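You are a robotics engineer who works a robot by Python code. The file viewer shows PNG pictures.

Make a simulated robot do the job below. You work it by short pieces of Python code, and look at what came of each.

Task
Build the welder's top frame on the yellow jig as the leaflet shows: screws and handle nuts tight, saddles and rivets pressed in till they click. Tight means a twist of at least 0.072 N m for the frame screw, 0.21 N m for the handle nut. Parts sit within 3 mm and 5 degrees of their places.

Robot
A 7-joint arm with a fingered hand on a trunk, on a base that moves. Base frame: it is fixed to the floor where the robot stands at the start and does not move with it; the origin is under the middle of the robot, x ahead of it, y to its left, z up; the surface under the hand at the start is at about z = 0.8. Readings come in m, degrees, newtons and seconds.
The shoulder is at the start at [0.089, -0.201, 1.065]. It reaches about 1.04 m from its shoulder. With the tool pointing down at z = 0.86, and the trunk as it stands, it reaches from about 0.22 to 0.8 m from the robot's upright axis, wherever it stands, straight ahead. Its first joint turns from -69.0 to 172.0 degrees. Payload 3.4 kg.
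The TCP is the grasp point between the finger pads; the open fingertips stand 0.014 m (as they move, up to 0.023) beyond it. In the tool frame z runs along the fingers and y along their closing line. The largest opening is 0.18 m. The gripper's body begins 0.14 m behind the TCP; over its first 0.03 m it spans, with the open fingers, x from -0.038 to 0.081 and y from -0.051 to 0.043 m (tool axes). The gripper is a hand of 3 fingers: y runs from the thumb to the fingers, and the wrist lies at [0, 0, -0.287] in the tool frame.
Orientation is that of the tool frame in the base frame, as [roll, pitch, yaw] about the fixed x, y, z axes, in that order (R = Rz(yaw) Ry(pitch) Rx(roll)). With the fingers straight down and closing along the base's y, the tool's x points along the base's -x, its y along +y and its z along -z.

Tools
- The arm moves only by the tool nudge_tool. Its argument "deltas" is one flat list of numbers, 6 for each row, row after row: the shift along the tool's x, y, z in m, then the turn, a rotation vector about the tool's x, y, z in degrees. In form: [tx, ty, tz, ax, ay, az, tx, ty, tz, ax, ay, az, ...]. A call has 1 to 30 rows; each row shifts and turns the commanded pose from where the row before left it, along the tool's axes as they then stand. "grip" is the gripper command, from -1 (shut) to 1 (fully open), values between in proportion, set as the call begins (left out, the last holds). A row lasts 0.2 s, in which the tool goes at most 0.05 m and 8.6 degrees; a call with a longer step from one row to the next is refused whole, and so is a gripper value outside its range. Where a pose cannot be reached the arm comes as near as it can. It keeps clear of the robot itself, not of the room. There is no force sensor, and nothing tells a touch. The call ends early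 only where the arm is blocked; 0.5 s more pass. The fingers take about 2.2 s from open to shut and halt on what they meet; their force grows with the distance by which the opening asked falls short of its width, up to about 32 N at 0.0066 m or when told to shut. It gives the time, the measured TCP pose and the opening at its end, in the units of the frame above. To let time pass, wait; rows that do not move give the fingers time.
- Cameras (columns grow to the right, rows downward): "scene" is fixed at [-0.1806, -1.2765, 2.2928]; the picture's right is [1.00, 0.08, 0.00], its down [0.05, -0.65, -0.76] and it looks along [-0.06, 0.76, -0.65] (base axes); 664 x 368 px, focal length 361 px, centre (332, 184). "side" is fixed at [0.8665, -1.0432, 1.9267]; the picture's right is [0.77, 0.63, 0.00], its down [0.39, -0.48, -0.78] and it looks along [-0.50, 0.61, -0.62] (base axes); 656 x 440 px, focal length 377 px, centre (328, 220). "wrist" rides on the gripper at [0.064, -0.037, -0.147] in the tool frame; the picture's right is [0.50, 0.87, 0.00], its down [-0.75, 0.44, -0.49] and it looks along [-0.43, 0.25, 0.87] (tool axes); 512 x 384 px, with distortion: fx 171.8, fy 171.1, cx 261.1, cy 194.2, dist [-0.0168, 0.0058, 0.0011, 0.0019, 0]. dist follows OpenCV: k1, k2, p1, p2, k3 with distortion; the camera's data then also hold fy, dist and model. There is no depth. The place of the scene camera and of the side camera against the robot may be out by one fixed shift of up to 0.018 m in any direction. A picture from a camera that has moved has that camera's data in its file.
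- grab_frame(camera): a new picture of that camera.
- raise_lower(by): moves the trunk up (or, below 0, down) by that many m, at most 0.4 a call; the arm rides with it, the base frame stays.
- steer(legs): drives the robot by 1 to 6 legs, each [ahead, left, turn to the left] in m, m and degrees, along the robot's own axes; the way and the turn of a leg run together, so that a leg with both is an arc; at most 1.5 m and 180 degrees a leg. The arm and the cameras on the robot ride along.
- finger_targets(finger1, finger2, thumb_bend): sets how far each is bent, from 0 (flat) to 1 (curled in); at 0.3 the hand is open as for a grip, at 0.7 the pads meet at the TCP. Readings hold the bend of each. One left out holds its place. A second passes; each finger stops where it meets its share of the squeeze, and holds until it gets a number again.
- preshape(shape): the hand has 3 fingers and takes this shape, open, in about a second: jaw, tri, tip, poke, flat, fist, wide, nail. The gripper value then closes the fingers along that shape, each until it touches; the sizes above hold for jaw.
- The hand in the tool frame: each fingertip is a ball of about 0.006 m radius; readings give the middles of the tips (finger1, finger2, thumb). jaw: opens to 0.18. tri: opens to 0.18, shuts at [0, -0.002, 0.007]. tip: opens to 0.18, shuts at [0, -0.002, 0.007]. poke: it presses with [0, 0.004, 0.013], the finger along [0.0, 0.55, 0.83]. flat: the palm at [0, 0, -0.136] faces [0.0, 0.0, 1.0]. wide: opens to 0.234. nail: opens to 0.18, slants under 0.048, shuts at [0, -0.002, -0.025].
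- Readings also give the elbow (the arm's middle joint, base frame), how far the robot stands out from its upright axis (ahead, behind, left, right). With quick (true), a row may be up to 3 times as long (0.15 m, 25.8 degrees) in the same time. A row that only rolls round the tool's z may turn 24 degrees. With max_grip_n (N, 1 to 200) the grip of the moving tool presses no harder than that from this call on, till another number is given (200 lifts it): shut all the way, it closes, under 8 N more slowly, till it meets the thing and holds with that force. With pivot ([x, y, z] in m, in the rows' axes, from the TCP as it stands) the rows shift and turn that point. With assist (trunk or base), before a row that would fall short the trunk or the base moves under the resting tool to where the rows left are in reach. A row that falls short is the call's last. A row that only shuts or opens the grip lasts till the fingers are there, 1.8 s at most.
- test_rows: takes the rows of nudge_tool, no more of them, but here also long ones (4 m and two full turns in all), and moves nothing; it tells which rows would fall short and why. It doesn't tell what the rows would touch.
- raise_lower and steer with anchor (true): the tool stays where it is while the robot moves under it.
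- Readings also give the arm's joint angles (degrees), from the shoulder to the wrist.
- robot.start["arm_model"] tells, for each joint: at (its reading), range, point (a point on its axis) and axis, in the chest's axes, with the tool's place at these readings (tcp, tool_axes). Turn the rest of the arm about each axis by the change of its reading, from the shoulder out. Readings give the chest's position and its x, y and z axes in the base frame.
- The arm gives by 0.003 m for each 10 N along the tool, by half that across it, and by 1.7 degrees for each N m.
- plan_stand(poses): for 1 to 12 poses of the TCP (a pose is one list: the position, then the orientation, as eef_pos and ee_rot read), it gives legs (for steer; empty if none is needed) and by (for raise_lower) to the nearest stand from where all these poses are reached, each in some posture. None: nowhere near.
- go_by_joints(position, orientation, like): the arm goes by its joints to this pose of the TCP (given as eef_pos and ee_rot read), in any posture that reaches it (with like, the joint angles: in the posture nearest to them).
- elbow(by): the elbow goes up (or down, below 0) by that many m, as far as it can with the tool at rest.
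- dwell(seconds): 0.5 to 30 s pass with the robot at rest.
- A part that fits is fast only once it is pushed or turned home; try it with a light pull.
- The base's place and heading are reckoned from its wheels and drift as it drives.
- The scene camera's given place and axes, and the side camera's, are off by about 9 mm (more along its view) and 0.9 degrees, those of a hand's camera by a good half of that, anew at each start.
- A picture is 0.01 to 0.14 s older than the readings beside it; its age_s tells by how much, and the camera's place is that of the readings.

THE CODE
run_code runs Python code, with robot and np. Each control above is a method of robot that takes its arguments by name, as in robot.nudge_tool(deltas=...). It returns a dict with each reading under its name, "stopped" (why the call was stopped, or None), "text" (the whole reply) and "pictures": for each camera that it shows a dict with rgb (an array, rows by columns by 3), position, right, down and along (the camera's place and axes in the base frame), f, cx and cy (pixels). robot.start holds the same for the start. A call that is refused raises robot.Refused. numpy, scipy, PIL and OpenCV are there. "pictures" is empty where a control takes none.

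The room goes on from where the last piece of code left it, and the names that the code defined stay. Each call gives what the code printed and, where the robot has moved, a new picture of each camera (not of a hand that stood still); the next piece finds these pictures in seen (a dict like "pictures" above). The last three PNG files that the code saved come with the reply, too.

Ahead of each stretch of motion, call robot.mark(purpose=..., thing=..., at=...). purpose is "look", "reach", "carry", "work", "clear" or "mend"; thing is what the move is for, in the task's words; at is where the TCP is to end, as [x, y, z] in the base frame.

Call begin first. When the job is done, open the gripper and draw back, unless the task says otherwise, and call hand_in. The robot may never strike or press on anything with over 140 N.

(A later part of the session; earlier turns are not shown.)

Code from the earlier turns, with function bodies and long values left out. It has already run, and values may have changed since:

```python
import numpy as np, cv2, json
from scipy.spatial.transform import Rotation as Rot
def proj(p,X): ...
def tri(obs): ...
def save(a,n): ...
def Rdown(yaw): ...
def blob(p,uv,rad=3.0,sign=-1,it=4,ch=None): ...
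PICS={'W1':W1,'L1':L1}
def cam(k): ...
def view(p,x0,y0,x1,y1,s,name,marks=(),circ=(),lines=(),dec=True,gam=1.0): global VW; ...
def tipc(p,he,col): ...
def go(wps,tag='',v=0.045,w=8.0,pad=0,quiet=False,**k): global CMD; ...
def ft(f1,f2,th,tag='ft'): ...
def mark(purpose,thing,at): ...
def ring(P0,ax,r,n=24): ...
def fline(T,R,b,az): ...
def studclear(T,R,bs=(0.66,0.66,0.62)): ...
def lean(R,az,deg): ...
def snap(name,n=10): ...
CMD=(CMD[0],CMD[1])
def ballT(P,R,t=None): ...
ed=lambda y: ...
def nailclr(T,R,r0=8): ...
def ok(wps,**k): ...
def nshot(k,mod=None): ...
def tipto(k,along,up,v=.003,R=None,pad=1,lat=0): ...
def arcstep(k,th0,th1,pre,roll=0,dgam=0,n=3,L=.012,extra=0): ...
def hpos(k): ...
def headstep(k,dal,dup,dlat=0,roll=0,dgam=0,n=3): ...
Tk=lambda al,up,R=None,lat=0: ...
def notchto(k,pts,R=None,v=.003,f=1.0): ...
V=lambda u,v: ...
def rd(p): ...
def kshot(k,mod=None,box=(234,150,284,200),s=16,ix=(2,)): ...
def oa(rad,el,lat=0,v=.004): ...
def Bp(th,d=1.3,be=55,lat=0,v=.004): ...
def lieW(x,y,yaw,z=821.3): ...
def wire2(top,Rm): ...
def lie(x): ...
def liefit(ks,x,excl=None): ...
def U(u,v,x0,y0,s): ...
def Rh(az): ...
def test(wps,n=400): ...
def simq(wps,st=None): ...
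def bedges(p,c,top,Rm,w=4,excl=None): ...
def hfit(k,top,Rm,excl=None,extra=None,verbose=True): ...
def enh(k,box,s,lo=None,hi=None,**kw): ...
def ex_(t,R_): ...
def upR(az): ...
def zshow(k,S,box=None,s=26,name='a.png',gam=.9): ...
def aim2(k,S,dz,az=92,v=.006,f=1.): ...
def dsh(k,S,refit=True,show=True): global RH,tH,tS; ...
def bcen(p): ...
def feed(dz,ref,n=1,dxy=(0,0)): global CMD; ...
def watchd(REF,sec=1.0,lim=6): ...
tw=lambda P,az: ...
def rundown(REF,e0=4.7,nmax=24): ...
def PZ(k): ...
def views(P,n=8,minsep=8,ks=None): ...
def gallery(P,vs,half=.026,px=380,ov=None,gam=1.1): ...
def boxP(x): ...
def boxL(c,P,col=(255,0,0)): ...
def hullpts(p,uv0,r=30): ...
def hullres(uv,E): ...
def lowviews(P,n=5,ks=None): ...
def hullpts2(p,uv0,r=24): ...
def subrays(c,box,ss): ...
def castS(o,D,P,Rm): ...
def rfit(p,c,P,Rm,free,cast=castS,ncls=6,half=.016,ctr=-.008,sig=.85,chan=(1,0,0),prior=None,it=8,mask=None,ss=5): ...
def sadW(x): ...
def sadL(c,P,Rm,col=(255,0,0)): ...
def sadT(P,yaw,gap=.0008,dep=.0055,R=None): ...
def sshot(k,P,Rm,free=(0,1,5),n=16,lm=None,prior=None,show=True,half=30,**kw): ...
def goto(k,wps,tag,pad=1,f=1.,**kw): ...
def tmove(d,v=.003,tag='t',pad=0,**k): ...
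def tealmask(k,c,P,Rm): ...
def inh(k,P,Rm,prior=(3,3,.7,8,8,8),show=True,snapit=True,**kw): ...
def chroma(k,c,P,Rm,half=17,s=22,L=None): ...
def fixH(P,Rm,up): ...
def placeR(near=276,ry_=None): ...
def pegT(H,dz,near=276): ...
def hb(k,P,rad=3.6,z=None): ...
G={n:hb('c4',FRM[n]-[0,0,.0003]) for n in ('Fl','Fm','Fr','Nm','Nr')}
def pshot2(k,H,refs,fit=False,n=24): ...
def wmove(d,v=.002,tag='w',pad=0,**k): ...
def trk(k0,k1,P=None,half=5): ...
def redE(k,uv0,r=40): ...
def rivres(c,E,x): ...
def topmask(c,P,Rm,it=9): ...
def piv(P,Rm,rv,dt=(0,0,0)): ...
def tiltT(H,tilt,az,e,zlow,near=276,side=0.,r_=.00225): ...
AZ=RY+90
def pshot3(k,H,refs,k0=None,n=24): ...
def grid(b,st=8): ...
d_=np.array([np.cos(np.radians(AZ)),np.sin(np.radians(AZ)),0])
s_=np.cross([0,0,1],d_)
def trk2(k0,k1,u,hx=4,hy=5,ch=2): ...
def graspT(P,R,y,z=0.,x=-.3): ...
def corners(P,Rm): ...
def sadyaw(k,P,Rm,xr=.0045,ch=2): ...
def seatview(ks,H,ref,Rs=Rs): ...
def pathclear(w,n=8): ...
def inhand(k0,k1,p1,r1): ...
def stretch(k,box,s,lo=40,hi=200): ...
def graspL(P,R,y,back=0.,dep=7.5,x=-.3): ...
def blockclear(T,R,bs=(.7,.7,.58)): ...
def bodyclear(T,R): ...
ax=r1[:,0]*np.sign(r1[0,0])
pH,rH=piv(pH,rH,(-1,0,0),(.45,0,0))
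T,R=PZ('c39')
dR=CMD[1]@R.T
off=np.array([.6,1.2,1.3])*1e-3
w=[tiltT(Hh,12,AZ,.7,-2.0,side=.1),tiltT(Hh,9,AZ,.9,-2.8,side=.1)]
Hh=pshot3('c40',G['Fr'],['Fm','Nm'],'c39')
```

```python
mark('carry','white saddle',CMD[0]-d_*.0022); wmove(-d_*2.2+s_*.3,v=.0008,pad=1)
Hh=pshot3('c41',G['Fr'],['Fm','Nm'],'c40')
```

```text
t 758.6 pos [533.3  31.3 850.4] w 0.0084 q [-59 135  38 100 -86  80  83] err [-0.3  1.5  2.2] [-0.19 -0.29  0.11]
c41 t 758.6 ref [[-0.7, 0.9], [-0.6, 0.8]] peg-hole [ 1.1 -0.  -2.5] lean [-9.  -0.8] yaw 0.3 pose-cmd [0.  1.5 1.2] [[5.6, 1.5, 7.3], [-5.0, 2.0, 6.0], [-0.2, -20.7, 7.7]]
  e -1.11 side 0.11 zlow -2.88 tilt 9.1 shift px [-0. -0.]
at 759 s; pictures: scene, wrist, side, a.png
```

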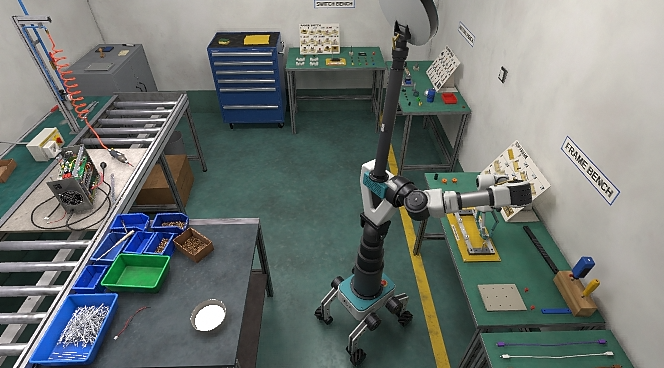

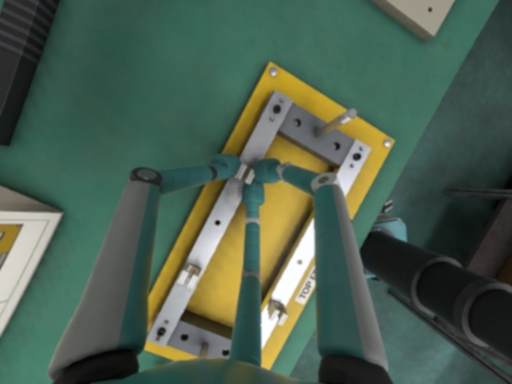

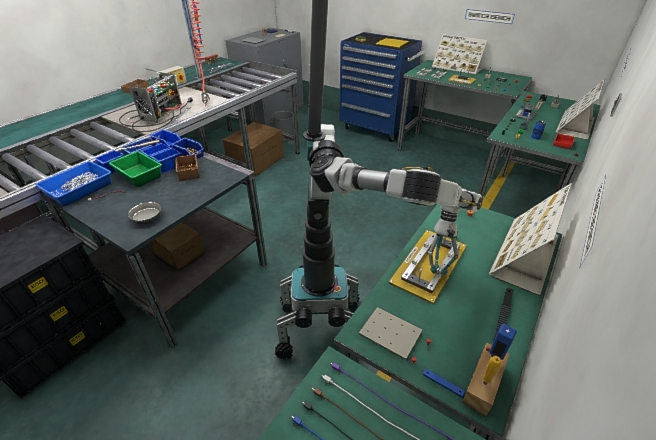

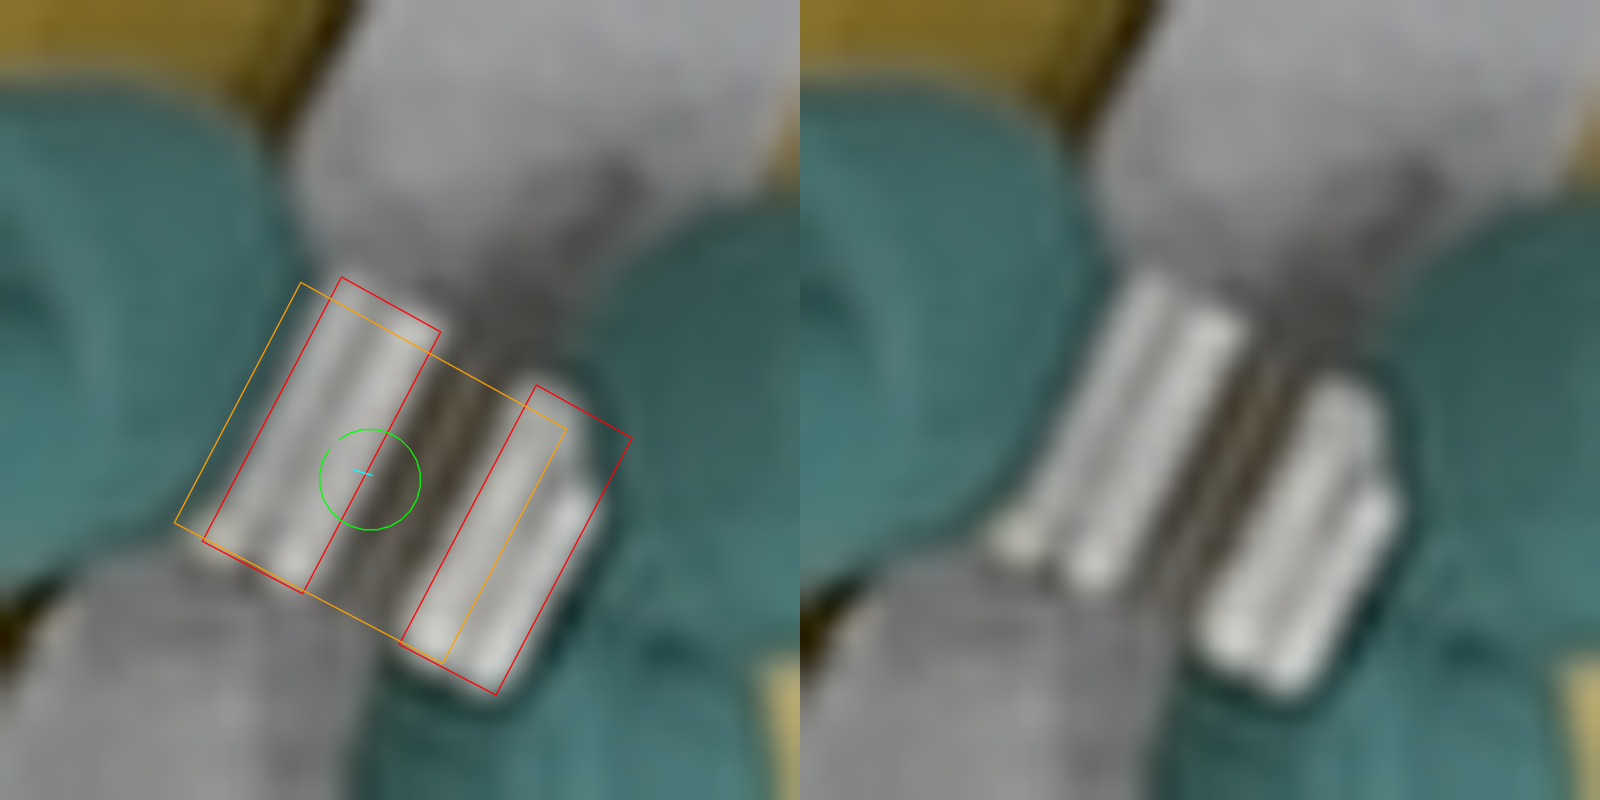

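```python
rH=Rot.from_rotvec(ax*np.radians(-2.2)).as_matrix()@rH; print(np.round(np.degrees(rH[:2,2]),1))
T,R=PZ('c41'); print(sadyaw('c41',T+R@pH,R@rH)); dR=CMD[1]@R.T; off=np.array([.1,1.4,1.2])*1e-3
w=[tiltT(Hh,0,AZ,0,-5.,side=.1)]
mark('work','white saddle',w[-1][0]); go([(a-off,dR@b) for a,b in w],'up',v=.002,w=3,pad=1)
Hh=pshot3('c42',G['Fr'],['Fm','Nm'],'c41'); T,R=PZ('c42'); print(sadyaw('c42',T+R@pH,R@rH))
```

```text
[23.3  0.2]
[np.float64(1.5), np.float64(2.0)]
t 759.7 pos [536.3  32.5 848.9] w 0.0064 q [-61 134  39  94 -80  81  74] err [0.3 2.3 1.8] [-0.32 -0.4  -0.05]
c42 t 759.7 ref [[-0.7, 1.1], [-0.8, 0.6]] peg-hole [ 0.6  0.2 -4.6] lean [-0.1  0. ] yaw -0.1 pose-cmd [0.6 1.9 1.6] [[5.2, 0.8, 6.8], [-5.0, 2.0, 6.0], [0.5, -19.4, 8.1]]
  e -0.64 side -0.15 zlow -4.56 tilt 0.1 shift px [0.28 0.  ]
[np.float64(-0.5), np.float64(2.0)]
at 760 s; pictures: scene, wrist, side, a.png
```

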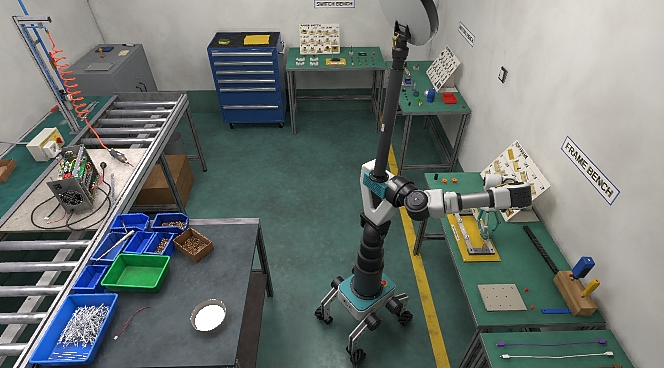

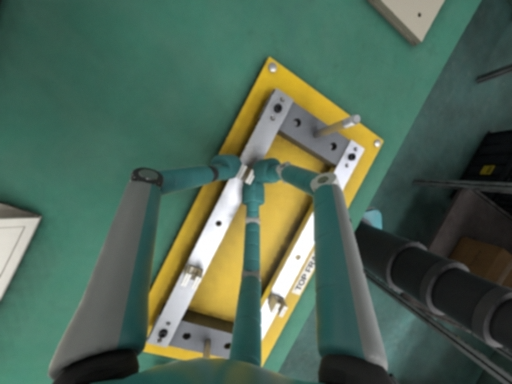

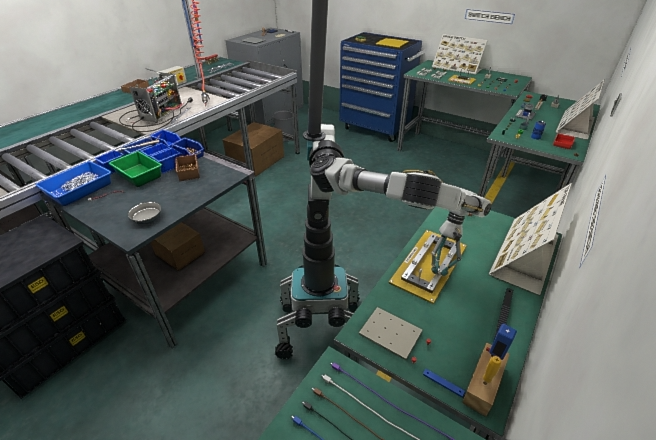

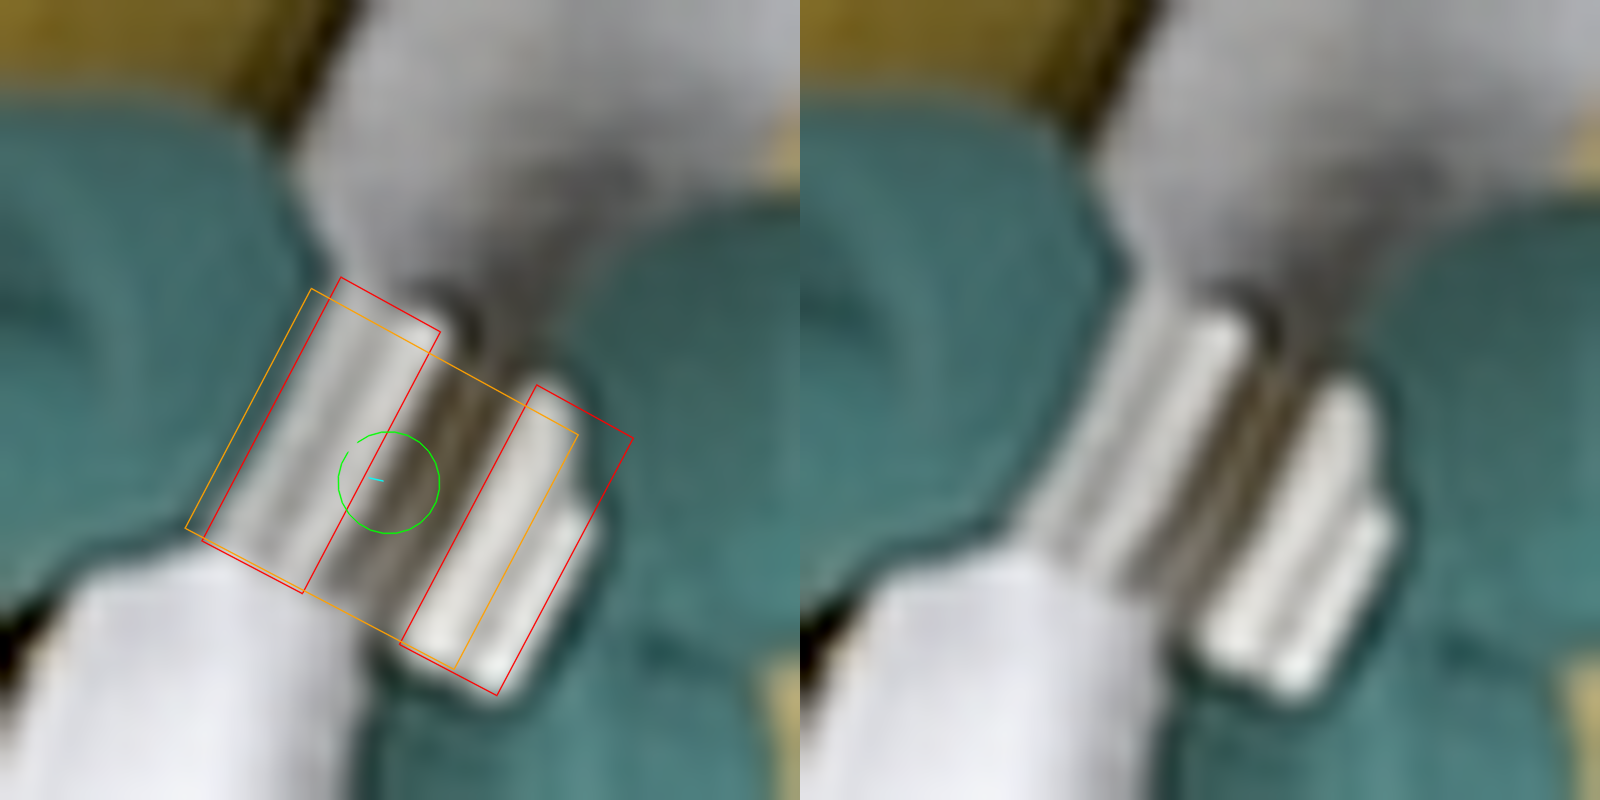

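```python
mark('work','white saddle',CMD[0]-[0,0,.010]); wmove([-.5,-.5,-10],v=.0015,pad=1)
Hh=pshot3('c43',G['Fr'],['Fm','Nm'],'c42'); seatview(['c42','c43'],G['Fr'],'Fm')
```

```text
t 761.4 pos [535.8  33.3 843. ] w 0.0068 q [-62 134  40  94 -80  81  74] err [0.3 3.6 5.8] [-0.29 -0.67 -0.02]
c43 t 761.4 ref [[-0.7, 0.9], [-0.6, 0.7]] peg-hole [ -0.4   0.8 -10. ] lean [-0.3  0. ] yaw -0.1 pose-cmd [0.  2.8 6.1] [[6.9, 1.2, 6.3], [-2.9, 1.5, 5.8], [-0.3, -20.1, 8.5]]
  e 0.34 side -0.83 zlow -10.01 tilt 0.3 shift px [-0.54 -0.65]
c42 yaw [np.float64(3.0), np.float64(-0.5)]
c43 yaw [np.float64(3.0), np.float64(1.0)]
c42 c43 seen [-0.67 -1.65] if fast [-0.11 -1.25]
c42 c43 seen [ 0.26 -1.31] if fast [ 0.21 -1.05]
at 761 s; pictures: scene, wrist, side, a.png
```

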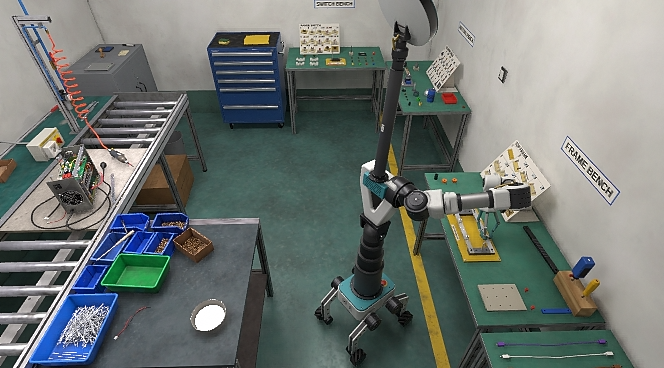

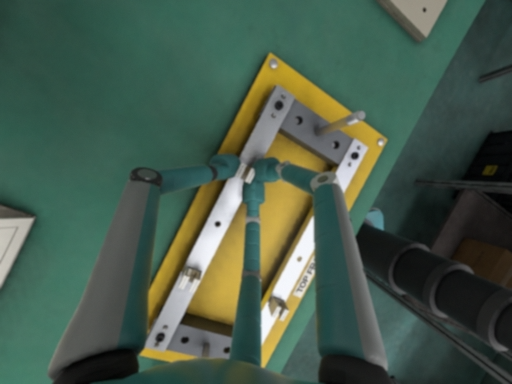

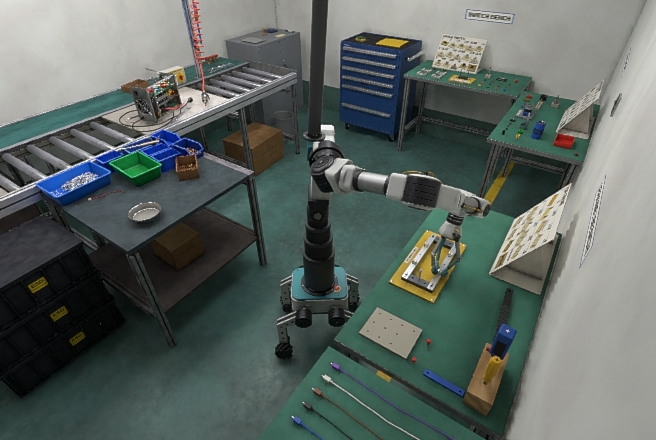

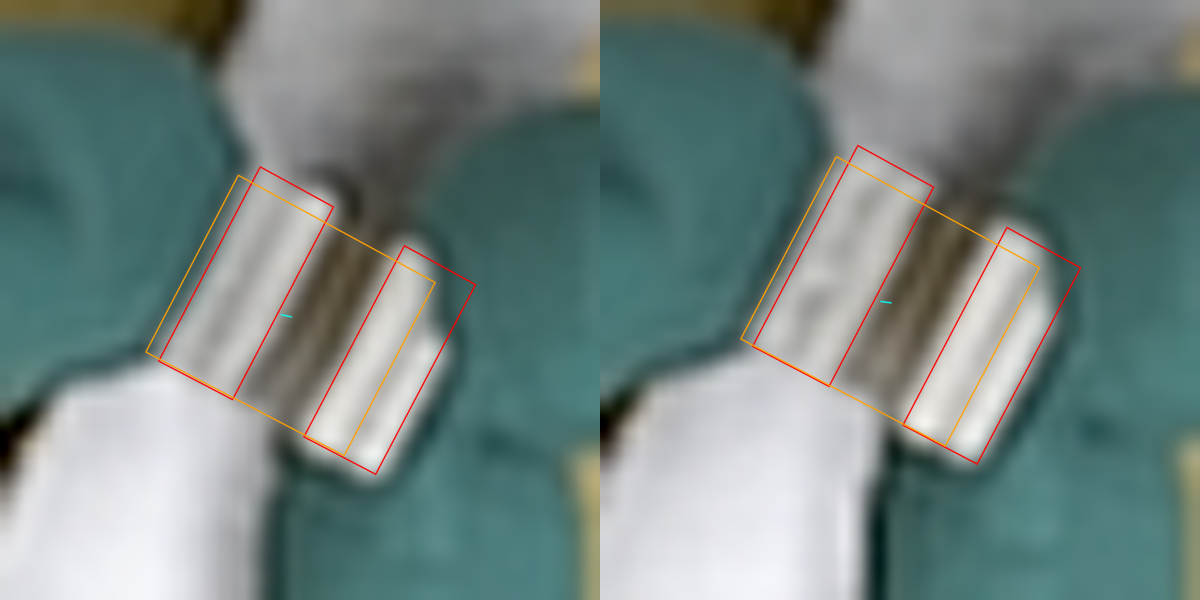

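```python
mark('work','white saddle',CMD[0]+[0,0,.0112]); wmove([0,0,11.2],v=.003,pad=1)
Hh=pshot3('c44',G['Fr'],['Fm','Nm'],'c43'); seatview(['c42','c43','c44'],G['Fr'],'Fm')
```

```text
t 762.5 pos [535.7  30.5 848.7] w 0.0072 q [-61 134  40  94 -80  82  74] err [0.2 0.8 0.3] [-0.22 -0.39  0.15]
c44 t 762.5 ref [[-0.8, 0.9], [-0.6, 0.7]] peg-hole [-0.3 -0.8 -4.7] lean [-0. -0.] yaw -0.0 pose-cmd [0.2 1.2 0.3] [[5.1, 0.2, 7.2], [-4.4, 2.0, 5.7], [-0.4, -21.2, 9.1]]
  e 0.33 side 0.72 zlow -4.70 tilt 0.0 shift px [-0.62  0.28]
c42 yaw [np.float64(3.0), np.float64(-0.5)]
c43 yaw [np.float64(3.0), np.float64(1.0)]
c44 yaw [np.float64(4.0), np.float64(-1.0)]
c43 c44 seen [-1.06  2.41] if fast [-1.34  1.74]
c43 c44 seen [-2.08  1.66] if fast [-1.63  1.56]
at 763 s; pictures: scene, wrist, side, a.png
```

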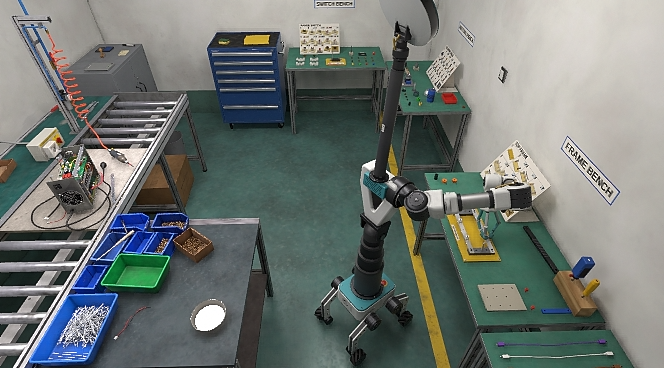

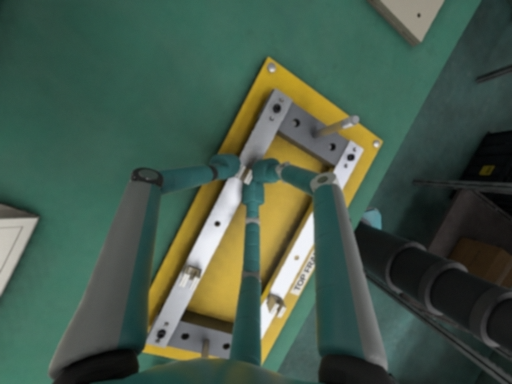

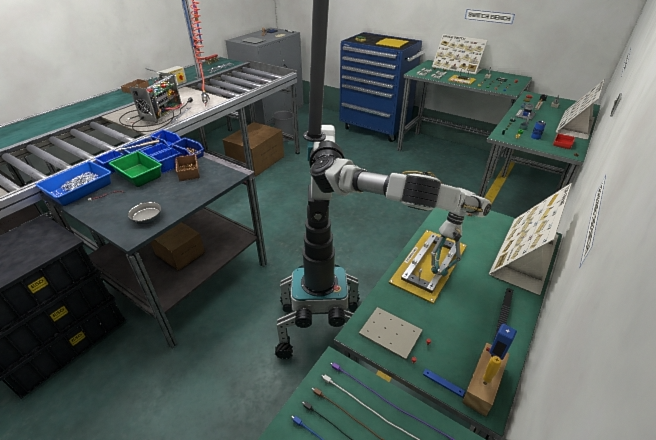

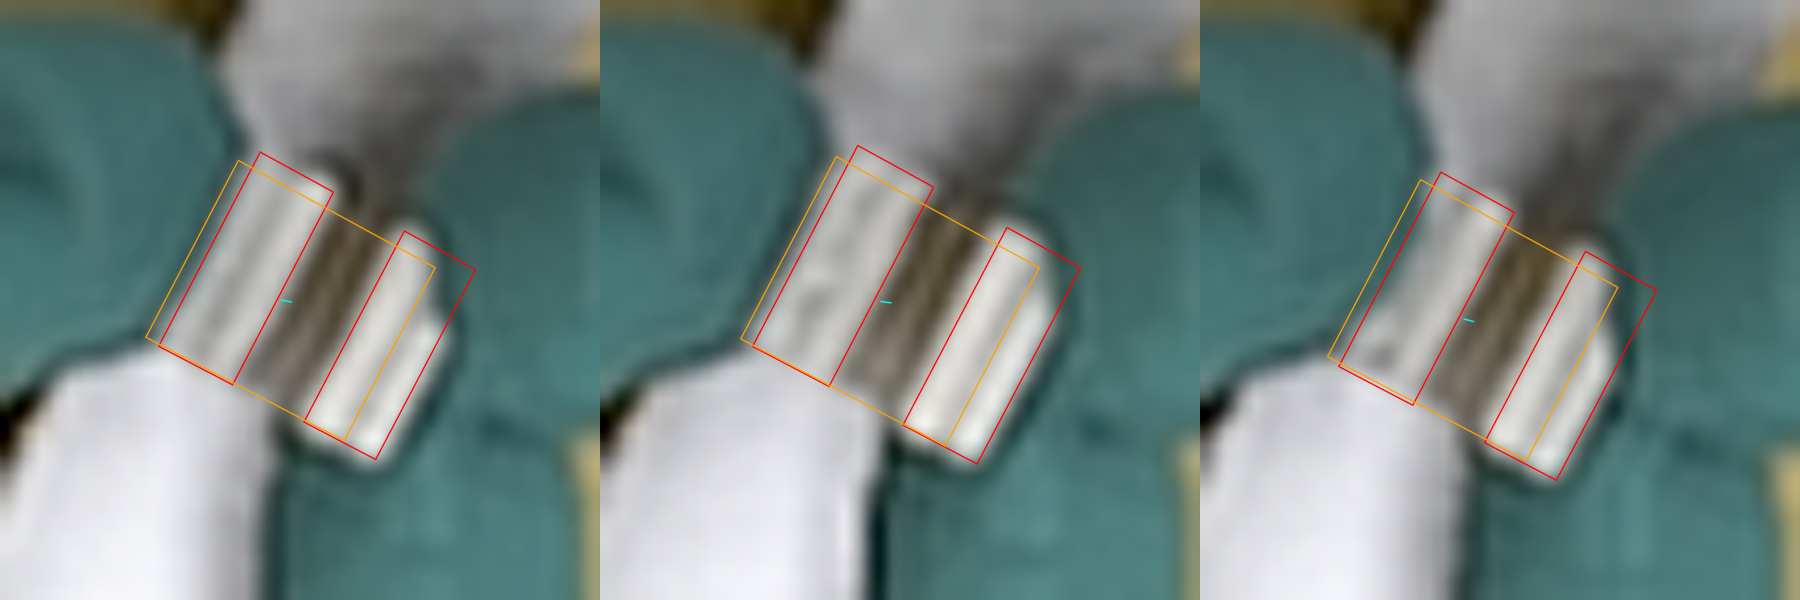

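```python
mark('work','white saddle',CMD[0]+[0,0,.002]); wmove([0,0,2.2],v=.002,pad=1)
Hh=pshot3('c45',G['Fr'],['Fm','Nm'],'c44'); seatview(['c42','c44','c45'],G['Fr'],'Fm')
```

```text
t 763.2 pos [538.   31.1 850. ] w 0.0072 q [-60 134  40  94 -80  82  74] err [ 2.5  1.4 -0.5] [-0.22 -0.39  0.15]
c45 t 763.2 ref [[-0.8, 0.8], [-0.9, 0.6]] peg-hole [ 0.2 -0.5 -2.6] lean [-0. -0.] yaw -0.1 pose-cmd [0.7 1.4 0.1] [[5.1, 0.2, 7.2], [-4.4, 2.0, 5.7], [-0.1, -20.1, 8.6]]
  e -0.14 side 0.53 zlow -2.65 tilt 0.0 shift px [0.   0.25]
c42 yaw [np.float64(3.0), np.float64(-0.5)]
c44 yaw [np.float64(4.0), np.float64(-1.0)]
c45 yaw [np.float64(5.5), np.float64(0.5)]
c44 c45 seen [0.24 0.07] if fast [0.3  0.13]
c44 c45 seen [-0.16  0.28] if fast [0.18 0.06]
at 763 s; pictures: scene, wrist, side, a.png
```

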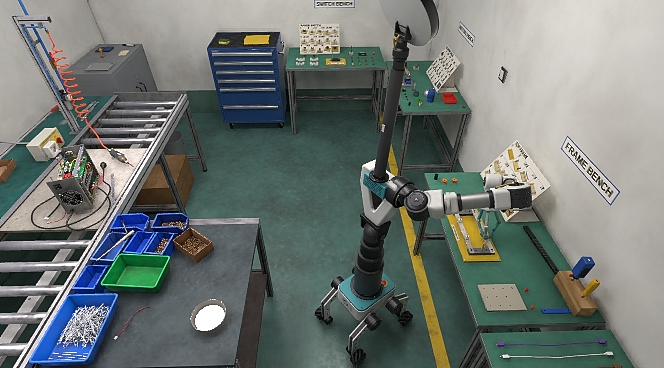

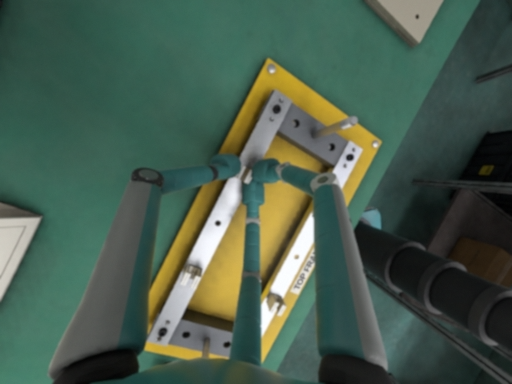

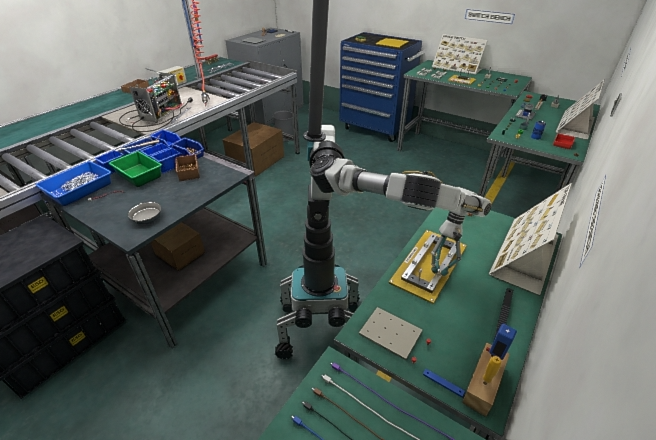

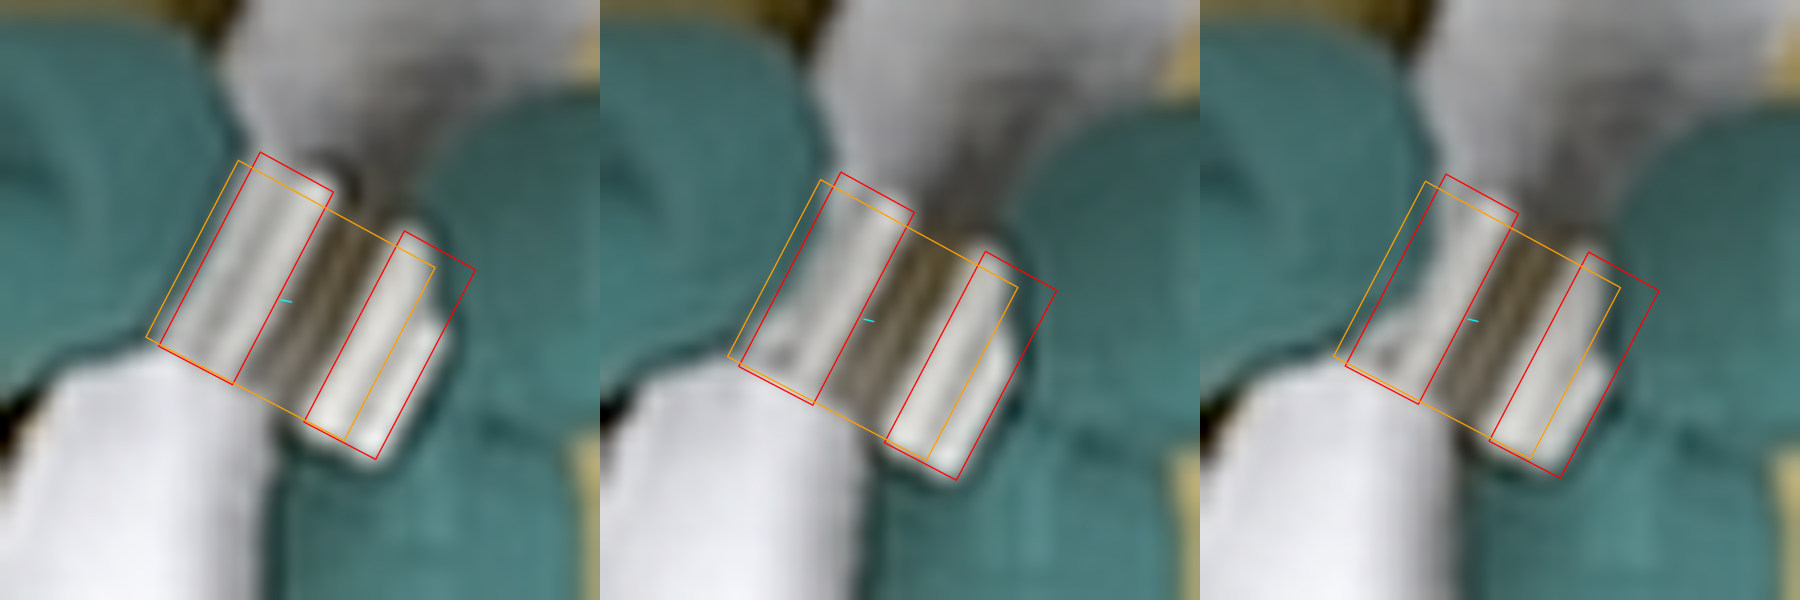

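```python
X=np.array([.757,-.36,.808]); ims=[]
for k in ['c25','c26','c34','c35','b1','b21','c0','c3']:
    u=proj(cam(k),X); print(k,np.round(u),np.round(cam(k)['position']*1e3))
    x0,y0=int(np.clip(u[0]-60,0,392)),int(np.clip(u[1]-70,0,244)); ims.append(view(PICS[k],x0,y0,x0+120,y0+140,4,None))
save(np.vstack([np.hstack(ims[:4]),np.hstack(ims[4:])]),'a.png')
```

```text
c25 [ 89. 114.] [ 605. -254. 1004.]
c26 [ 59. 117.] [ 606. -255.  976.]
c34 [303. 209.] [ 765. -248. 1016.]
c35 [307. 226.] [ 778. -249.  989.]
b1 [443. 251.] [798. -46. 979.]
b21 [261. 362.] [ 704. -218. 1052.]
c0 [ 12. -90.] [ 568. -458. 1015.]
c3 [ 22. -76.] [ 570. -456. 1018.]
at 763 s; pictures: a.png
```

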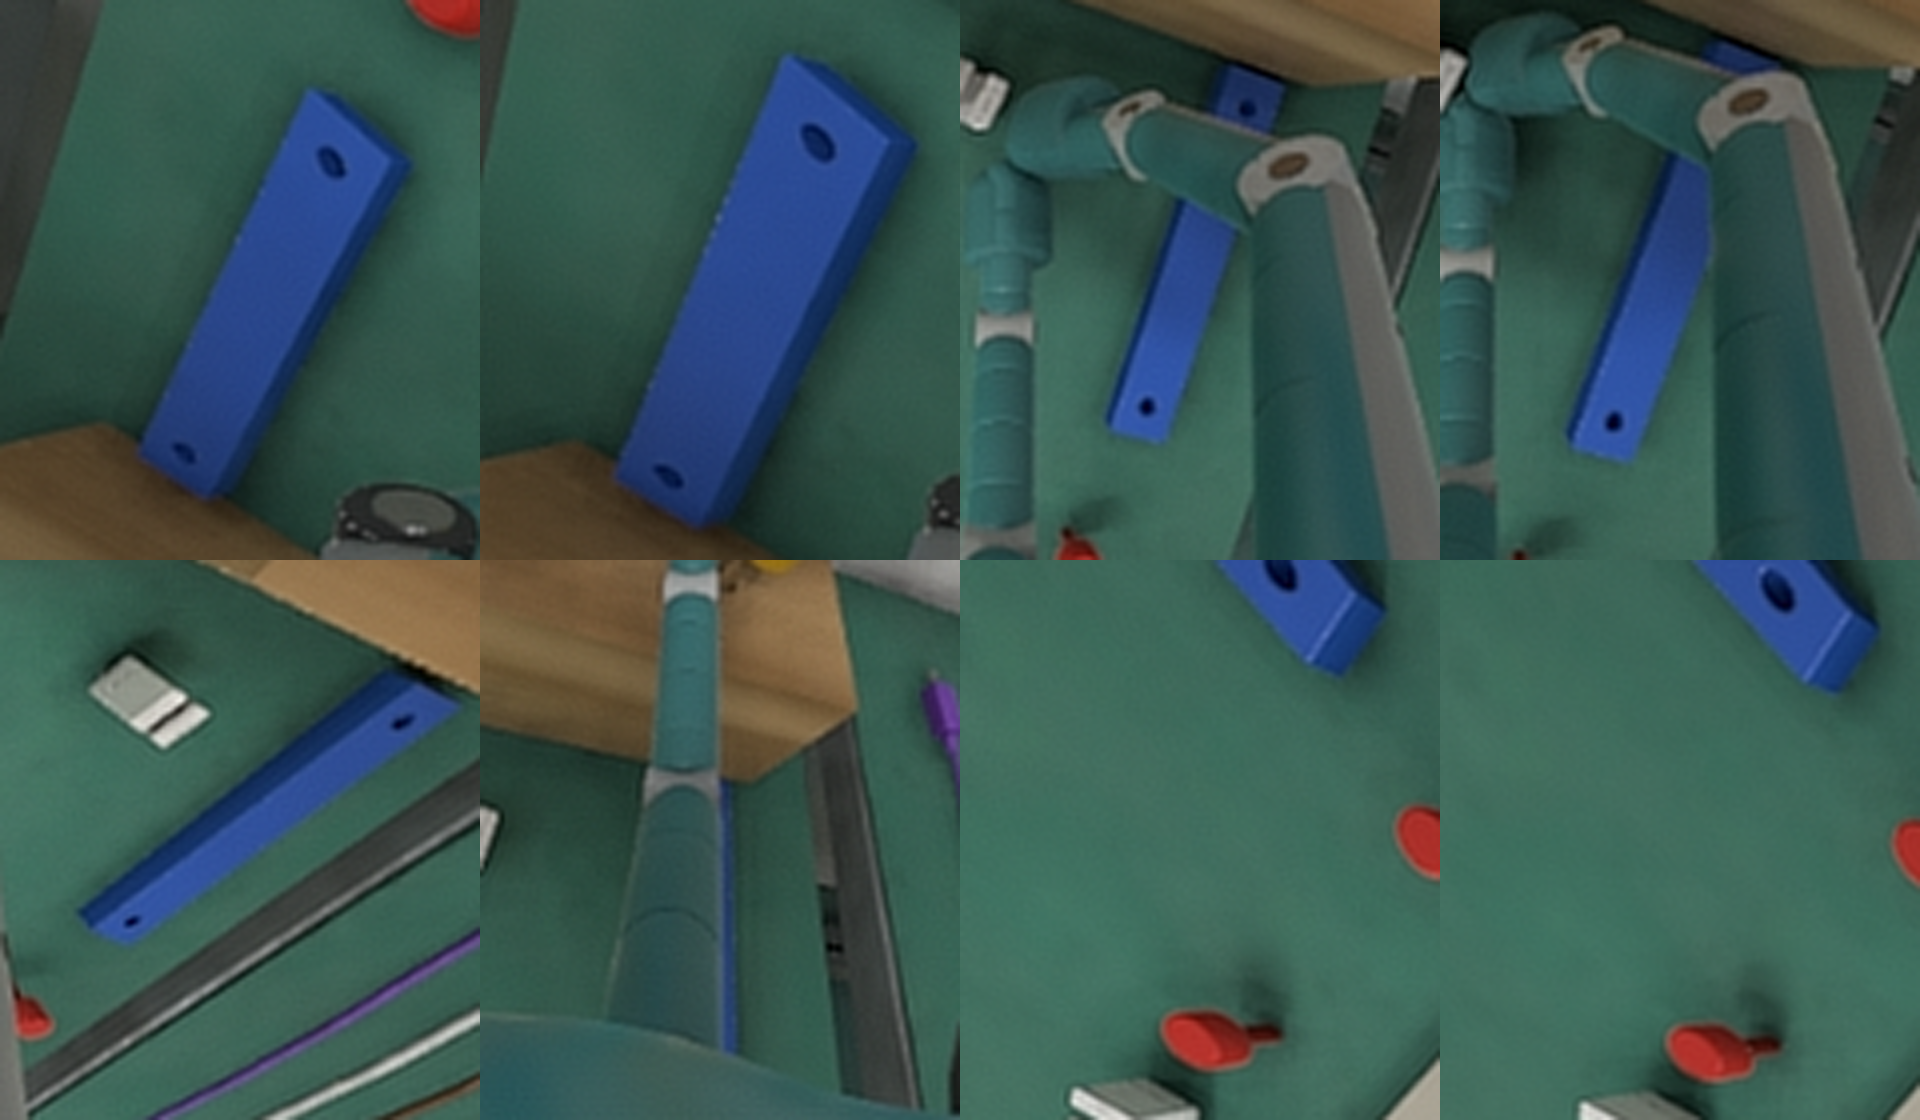

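```python
KS=['c25','c26','c34','c35','b1','b21','c0','c3']; ORG={}
for i,k in enumerate(KS):
    u=proj(cam(k),X); ORG[k]=(int(np.clip(u[0]-60,0,392)),int(np.clip(u[1]-70,0,244)),(i%4)*480,(i//4)*560)
def PX(k,u,v): x0,y0,a,b=ORG[k]; return U(u-a,v-b,x0,y0,4)
def TR(obs,rad=None):
    o=[(cam(k),PX(k,u,v) if rad is None else blob(PICS[k],PX(k,u,v),rad,-1,ch=[0,0,1])) for k,u,v in obs]; P,r=tri(o); print(np.round(P*1e3,1),[x.tolist() for x in r]); return P
hN=TR([('c25',331,161),('c26',817,142),('c34',1147,406),('c35',1613,421),('b1',131,921)],4.5)
hF=TR([('c25',183,453),('c26',667,476),('c34',1247,107),('b1',402,721)],4.)
print(np.linalg.norm(hN-hF),np.degrees(np.arctan2(*(hF-hN)[1::-1])),np.linalg.norm(G['Fm']-G['Nm']))
cN1=TR([('c25',310,89),('c26',786,54),('c34',1162,443),('c35',1630,463),('b1',125,947)])
cN2=TR([('c25',392,157),('c26',893,141),('c34',1114,431),('c35',1577,447),('b1',93,925)])
cN2b=TR([('c25',412,164),('c26',918,145),('c34',1106,418),('c35',1566,435),('b1',78,912)])
cF1=TR([('c25',138,453),('c26',614,478),('c34',1285,87),('b1',461,705)])
cF2=TR([('c25',204,499),('c26',697,528),('c34',1229,66),('b1',412,680)])
```

```text
[ 711.2 -357.8  809.4] [[0.5, 0.2], [-1.1, -0.3], [0.0, -0.2], [-0.2, 0.4], [-0.1, -0.2]]
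[ 814.3 -348.4  810.1] [[0.6, 0.1], [-0.9, -0.1], [0.0, -0.1], [-0.2, 0.0]]
0.10356249403343366 5.24167858472322 0.10462179216209269
[ 701.  -368.   810.1] [[0.7, 0.1], [-1.0, -0.6], [-0.1, 0.0], [-0.4, 0.5], [0.6, -0.4]]
[ 700.2 -350.7  807.4] [[-0.3, 0.0], [-2.4, -1.8], [-0.2, -1.0], [-0.7, -0.3], [-0.7, 0.4]]
[ 700.3 -349.5  801.2] [[0.0, -0.1], [-1.5, -0.7], [-0.3, 0.1], [-0.3, -0.4], [-0.2, -0.1]]
[ 826.5 -357.8  809.5] [[0.1, 0.0], [-1.4, -0.4], [-0.3, -0.4], [-0.6, 0.1]]
[ 825.2 -338.1  809. ] [[1.4, -0.0], [-0.1, -0.2], [0.5, -0.4], [0.5, 0.5]]
at 763 s; pictures: none, as the robot has not moved
```

```python
Sc=(hN+hF)/2; Sc[2]=.8095; ex=np.array([np.cos(np.radians(5.2)),np.sin(np.radians(5.2)),0])
Fc=(G['Fm']+G['Nm'])/2+[-.0007,.0008,0]
def ydclear(T,R,bs):
    S=np.linspace([.8635,-.319,.885],[.864,-.3205,.995],30); Q=np.array([[x,y,z] for x in np.linspace(-.038,.081,6) for y in np.linspace(-.062,.043,6) for z in(-.14,-.17,-.2)])@R.T+T
    Q=np.vstack([Q]+[fline(T,R,b,az) for b,az in zip(bs,(30,150,270))]); return round(float(np.linalg.norm(Q[:,None]-S[None],axis=2).min()*1e3-16),1)
for yaw,L in ((185.2,0),(365.2,10)):
    R=lean(Rdown(yaw),185.2,L); T=Sc-ex*.006-R@[0,-.0075,.0073]; T[2]=.8148
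    Rp=Rot.from_euler('z',.6,degrees=True).as_matrix()@R; Tp=T-Sc+Fc+[0,0,.0083]
    print(yaw,blockclear(T,R,(.64,.64,.585)),ydclear(T,R,(.64,.64,.585)),studclear(Tp,Rp))
    w=[(CMD[0]+[0,0,.035],CMD[1]),(np.array([.64,-.12,.90]),Rdown((yaw+275)/2)),(T+[0,0,.03],R),(T,R),(T+[-.02,0,.06],R),(np.array([.62,-.05,.92]),R),(Tp+[0,0,.03],Rp),(Tp,Rp)]
    print(ok(w)); simq(w)
```

```text
185.2 [(82.8, 108.9), (13.2, 41.6), (63.2, 124.2)] 42.7 [[np.float64(154.1), np.float64(152.8), np.float64(87.4)], [np.float64(115.4), np.float64(111.4), np.float64(153.4)]]
True
[535  30 886] [-57 133  41  94 -78  85  72] e 0.0000 elbow [ 0.48 -0.17  1.31] min z 1.30 wrist [0.53 0.14 1.15]
[ 640 -120  900] [-40  95  39  90 -87  85  84] e 0.0000 elbow [ 0.41 -0.39  1.22] min z 1.22 wrist [ 0.64 -0.12  1.19]
[ 756 -346  845] [-49  94  33  49 -75  77  87] e 0.0000 elbow [ 0.41 -0.39  1.2 ] min z 1.19 wrist [ 0.76 -0.35  1.13]
[ 756 -346  815] [-55  96  31  48 -68  72  85] e 0.0000 elbow [ 0.42 -0.39  1.2 ] min z 1.20 wrist [ 0.76 -0.35  1.1 ]
[ 736 -346  875] [-43  87  44  56 -90  86  91] e 0.0000 elbow [ 0.39 -0.42  1.18] min z 1.18 wrist [ 0.74 -0.35  1.16]
[620 -50 920] [-47 103  44  92 -82  83 138] e 0.0000 elbow [ 0.44 -0.35  1.25] min z 1.18 wrist [ 0.62 -0.05  1.21]
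[482  91 874] [-56 122  44 108 -80  68 168] e 0.0000 elbow [ 0.48 -0.24  1.29] min z 1.25 wrist [0.48 0.09 1.16]
[482  91 844] [-59 123  44 107 -82  64 168] e 0.0000 elbow [ 0.48 -0.23  1.28] min z 1.28 wrist [0.48 0.09 1.13]
365.2 [(29.0, 115.7), (83.3, 159.3), (65.8, 80.1)] 40.4 [[np.float64(109.2), np.float64(120.5), np.float64(154.4)], [np.float64(152.0), np.float64(152.9), np.float64(88.0)]]
True
[535  30 886] [-57 133  41  94 -78  85  72] e 0.0000 elbow [ 0.48 -0.17  1.31] min z 1.30 wrist [0.53 0.14 1.15]
[ 640 -120  900] [-41  94  40  90 -87  85  -6] e 0.0000 elbow [ 0.41 -0.39  1.22] min z 1.22 wrist [ 0.64 -0.12  1.19]
[ 756 -361  845] [-39  79  45  62 -98  78 -89] e 0.0000 elbow [ 0.36 -0.44  1.15] min z 1.15 wrist [ 0.71 -0.37  1.13]
[ 756 -361  815] [-38  80  39  61 -95  73 -89] e 0.0000 elbow [ 0.36 -0.44  1.14] min z 1.14 wrist [ 0.71 -0.37  1.1 ]
[ 736 -361  875] [ -40   75   55   68 -104   85  -87] e 0.0000 elbow [ 0.34 -0.45  1.13] min z 1.13 wrist [ 0.69 -0.37  1.16]
[620 -50 920] [-44  98  46 102 -94  81 -34] e 0.0000 elbow [ 0.42 -0.38  1.23] min z 1.13 wrist [ 0.57 -0.05  1.2 ]
[482  76 874] [-55 119  47 117 -94  70  -1] e 0.0000 elbow [ 0.47 -0.26  1.29] min z 1.24 wrist [0.43 0.07 1.16]
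[482  76 844] [-59 120  46 116 -97  67   1] e 0.0000 elbow [ 0.48 -0.25  1.28] min z 1.28 wrist [0.43 0.07 1.13]
at 763 s; pictures: scene, wrist, side
```

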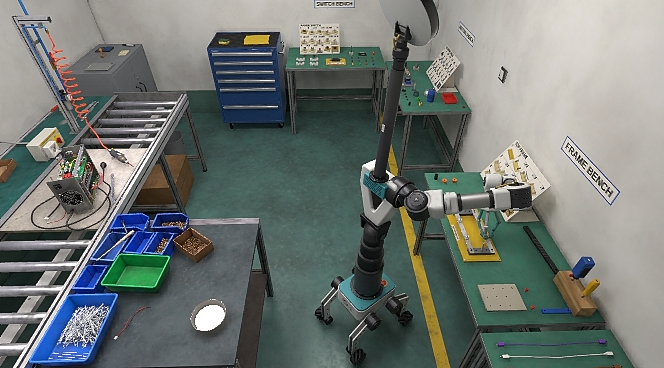

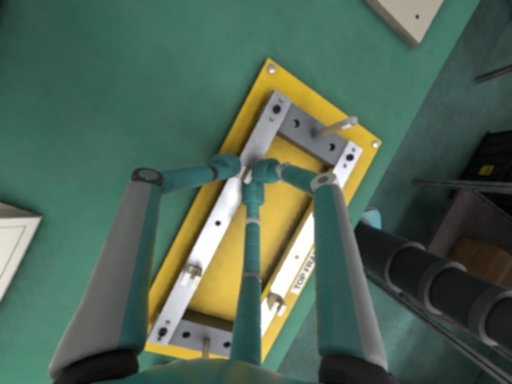

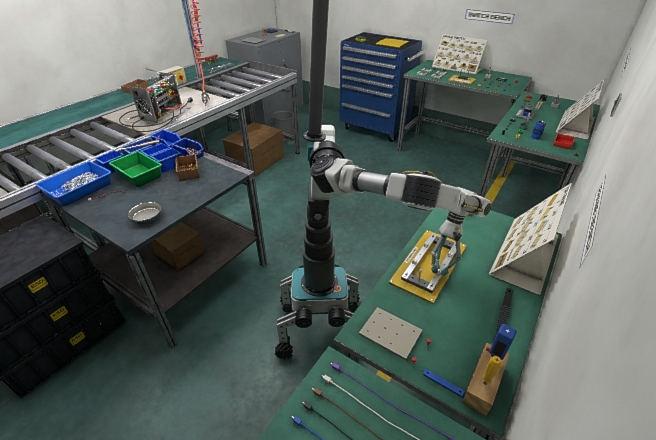

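```python
Rg=Rdown(185.2); Tg=Sc-ex*.005-Rg@[0,-.0075,0]; Tg[2]=.8148
w=[(CMD[0]+[0,.008,.030],CMD[1],.015),(np.array([.60,-.03,.905]),lean(Rdown(255),95,14)),(np.array([.68,-.20,.90]),Rdown(215)),(Tg+[-.012,.02,.05],Rg),(Tg+[0,0,.022],Rg,.025)]
print(ok(w),pathclear(w),[blockclear(*x[:2],(.64,.64,.585)) for x in w[-3:]])
mark('clear','white saddle',w[0][0]); ft(.64,.64,.585)
mark('reach','blue strip',w[-1][0]); go(w,'tostrip',pad=1)
SL,SW,ST_=.1265,.019,.0083
def stripL(c,P,Rm,col=(255,0,0)):
    a,b=SL/2,SW/2; L=[(proj(c,P+np.array([[-a,-b,0],[a,-b,0],[a,b,0],[-a,b,0],[-a,-b,0]])@Rm.T),col)]
    for s in(-1,1): L.append((proj(c,ring(P+Rm[:,0]*s*.0523,Rm[:,2],.0027)),(255,255,0)))
    return L
snap('d0',16); Rst=Rot.from_euler('z',5.2,degrees=True).as_matrix()
view(PICS['d0'],150,60,350,260,6,'a.png',lines=stripL(cam('d0'),Sc,Rst),circ=tipc(PICS['d0'],None,(255,0,255)));
```

```text
True 71.0 [[(146.4, 155.6), (113.6, 117.5), (109.6, 91.9)], [(91.5, 108.7), (40.1, 28.3), (74.2, 112.9)], [(81.8, 108.0), (20.6, 39.8), (63.0, 123.7)]]
t 764.6 None w 0.0298 bend [0.65, 0.64, 0.59] tips [[15.6, 9.4, 7.3], [-16.2, 8.9, 7.1], [0.5, -31.1, 8.5]] err [1.5 1.3 1.8]
t 769.0 pos [ 761.6 -345.6  840. ] w 0.0314 q [-34  95  16  50 -72  75  87] err [4.5 0.5 3.2] [-0.18 -0.07 -0.08]
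at 769 s; pictures: scene, wrist, side, a.png
```

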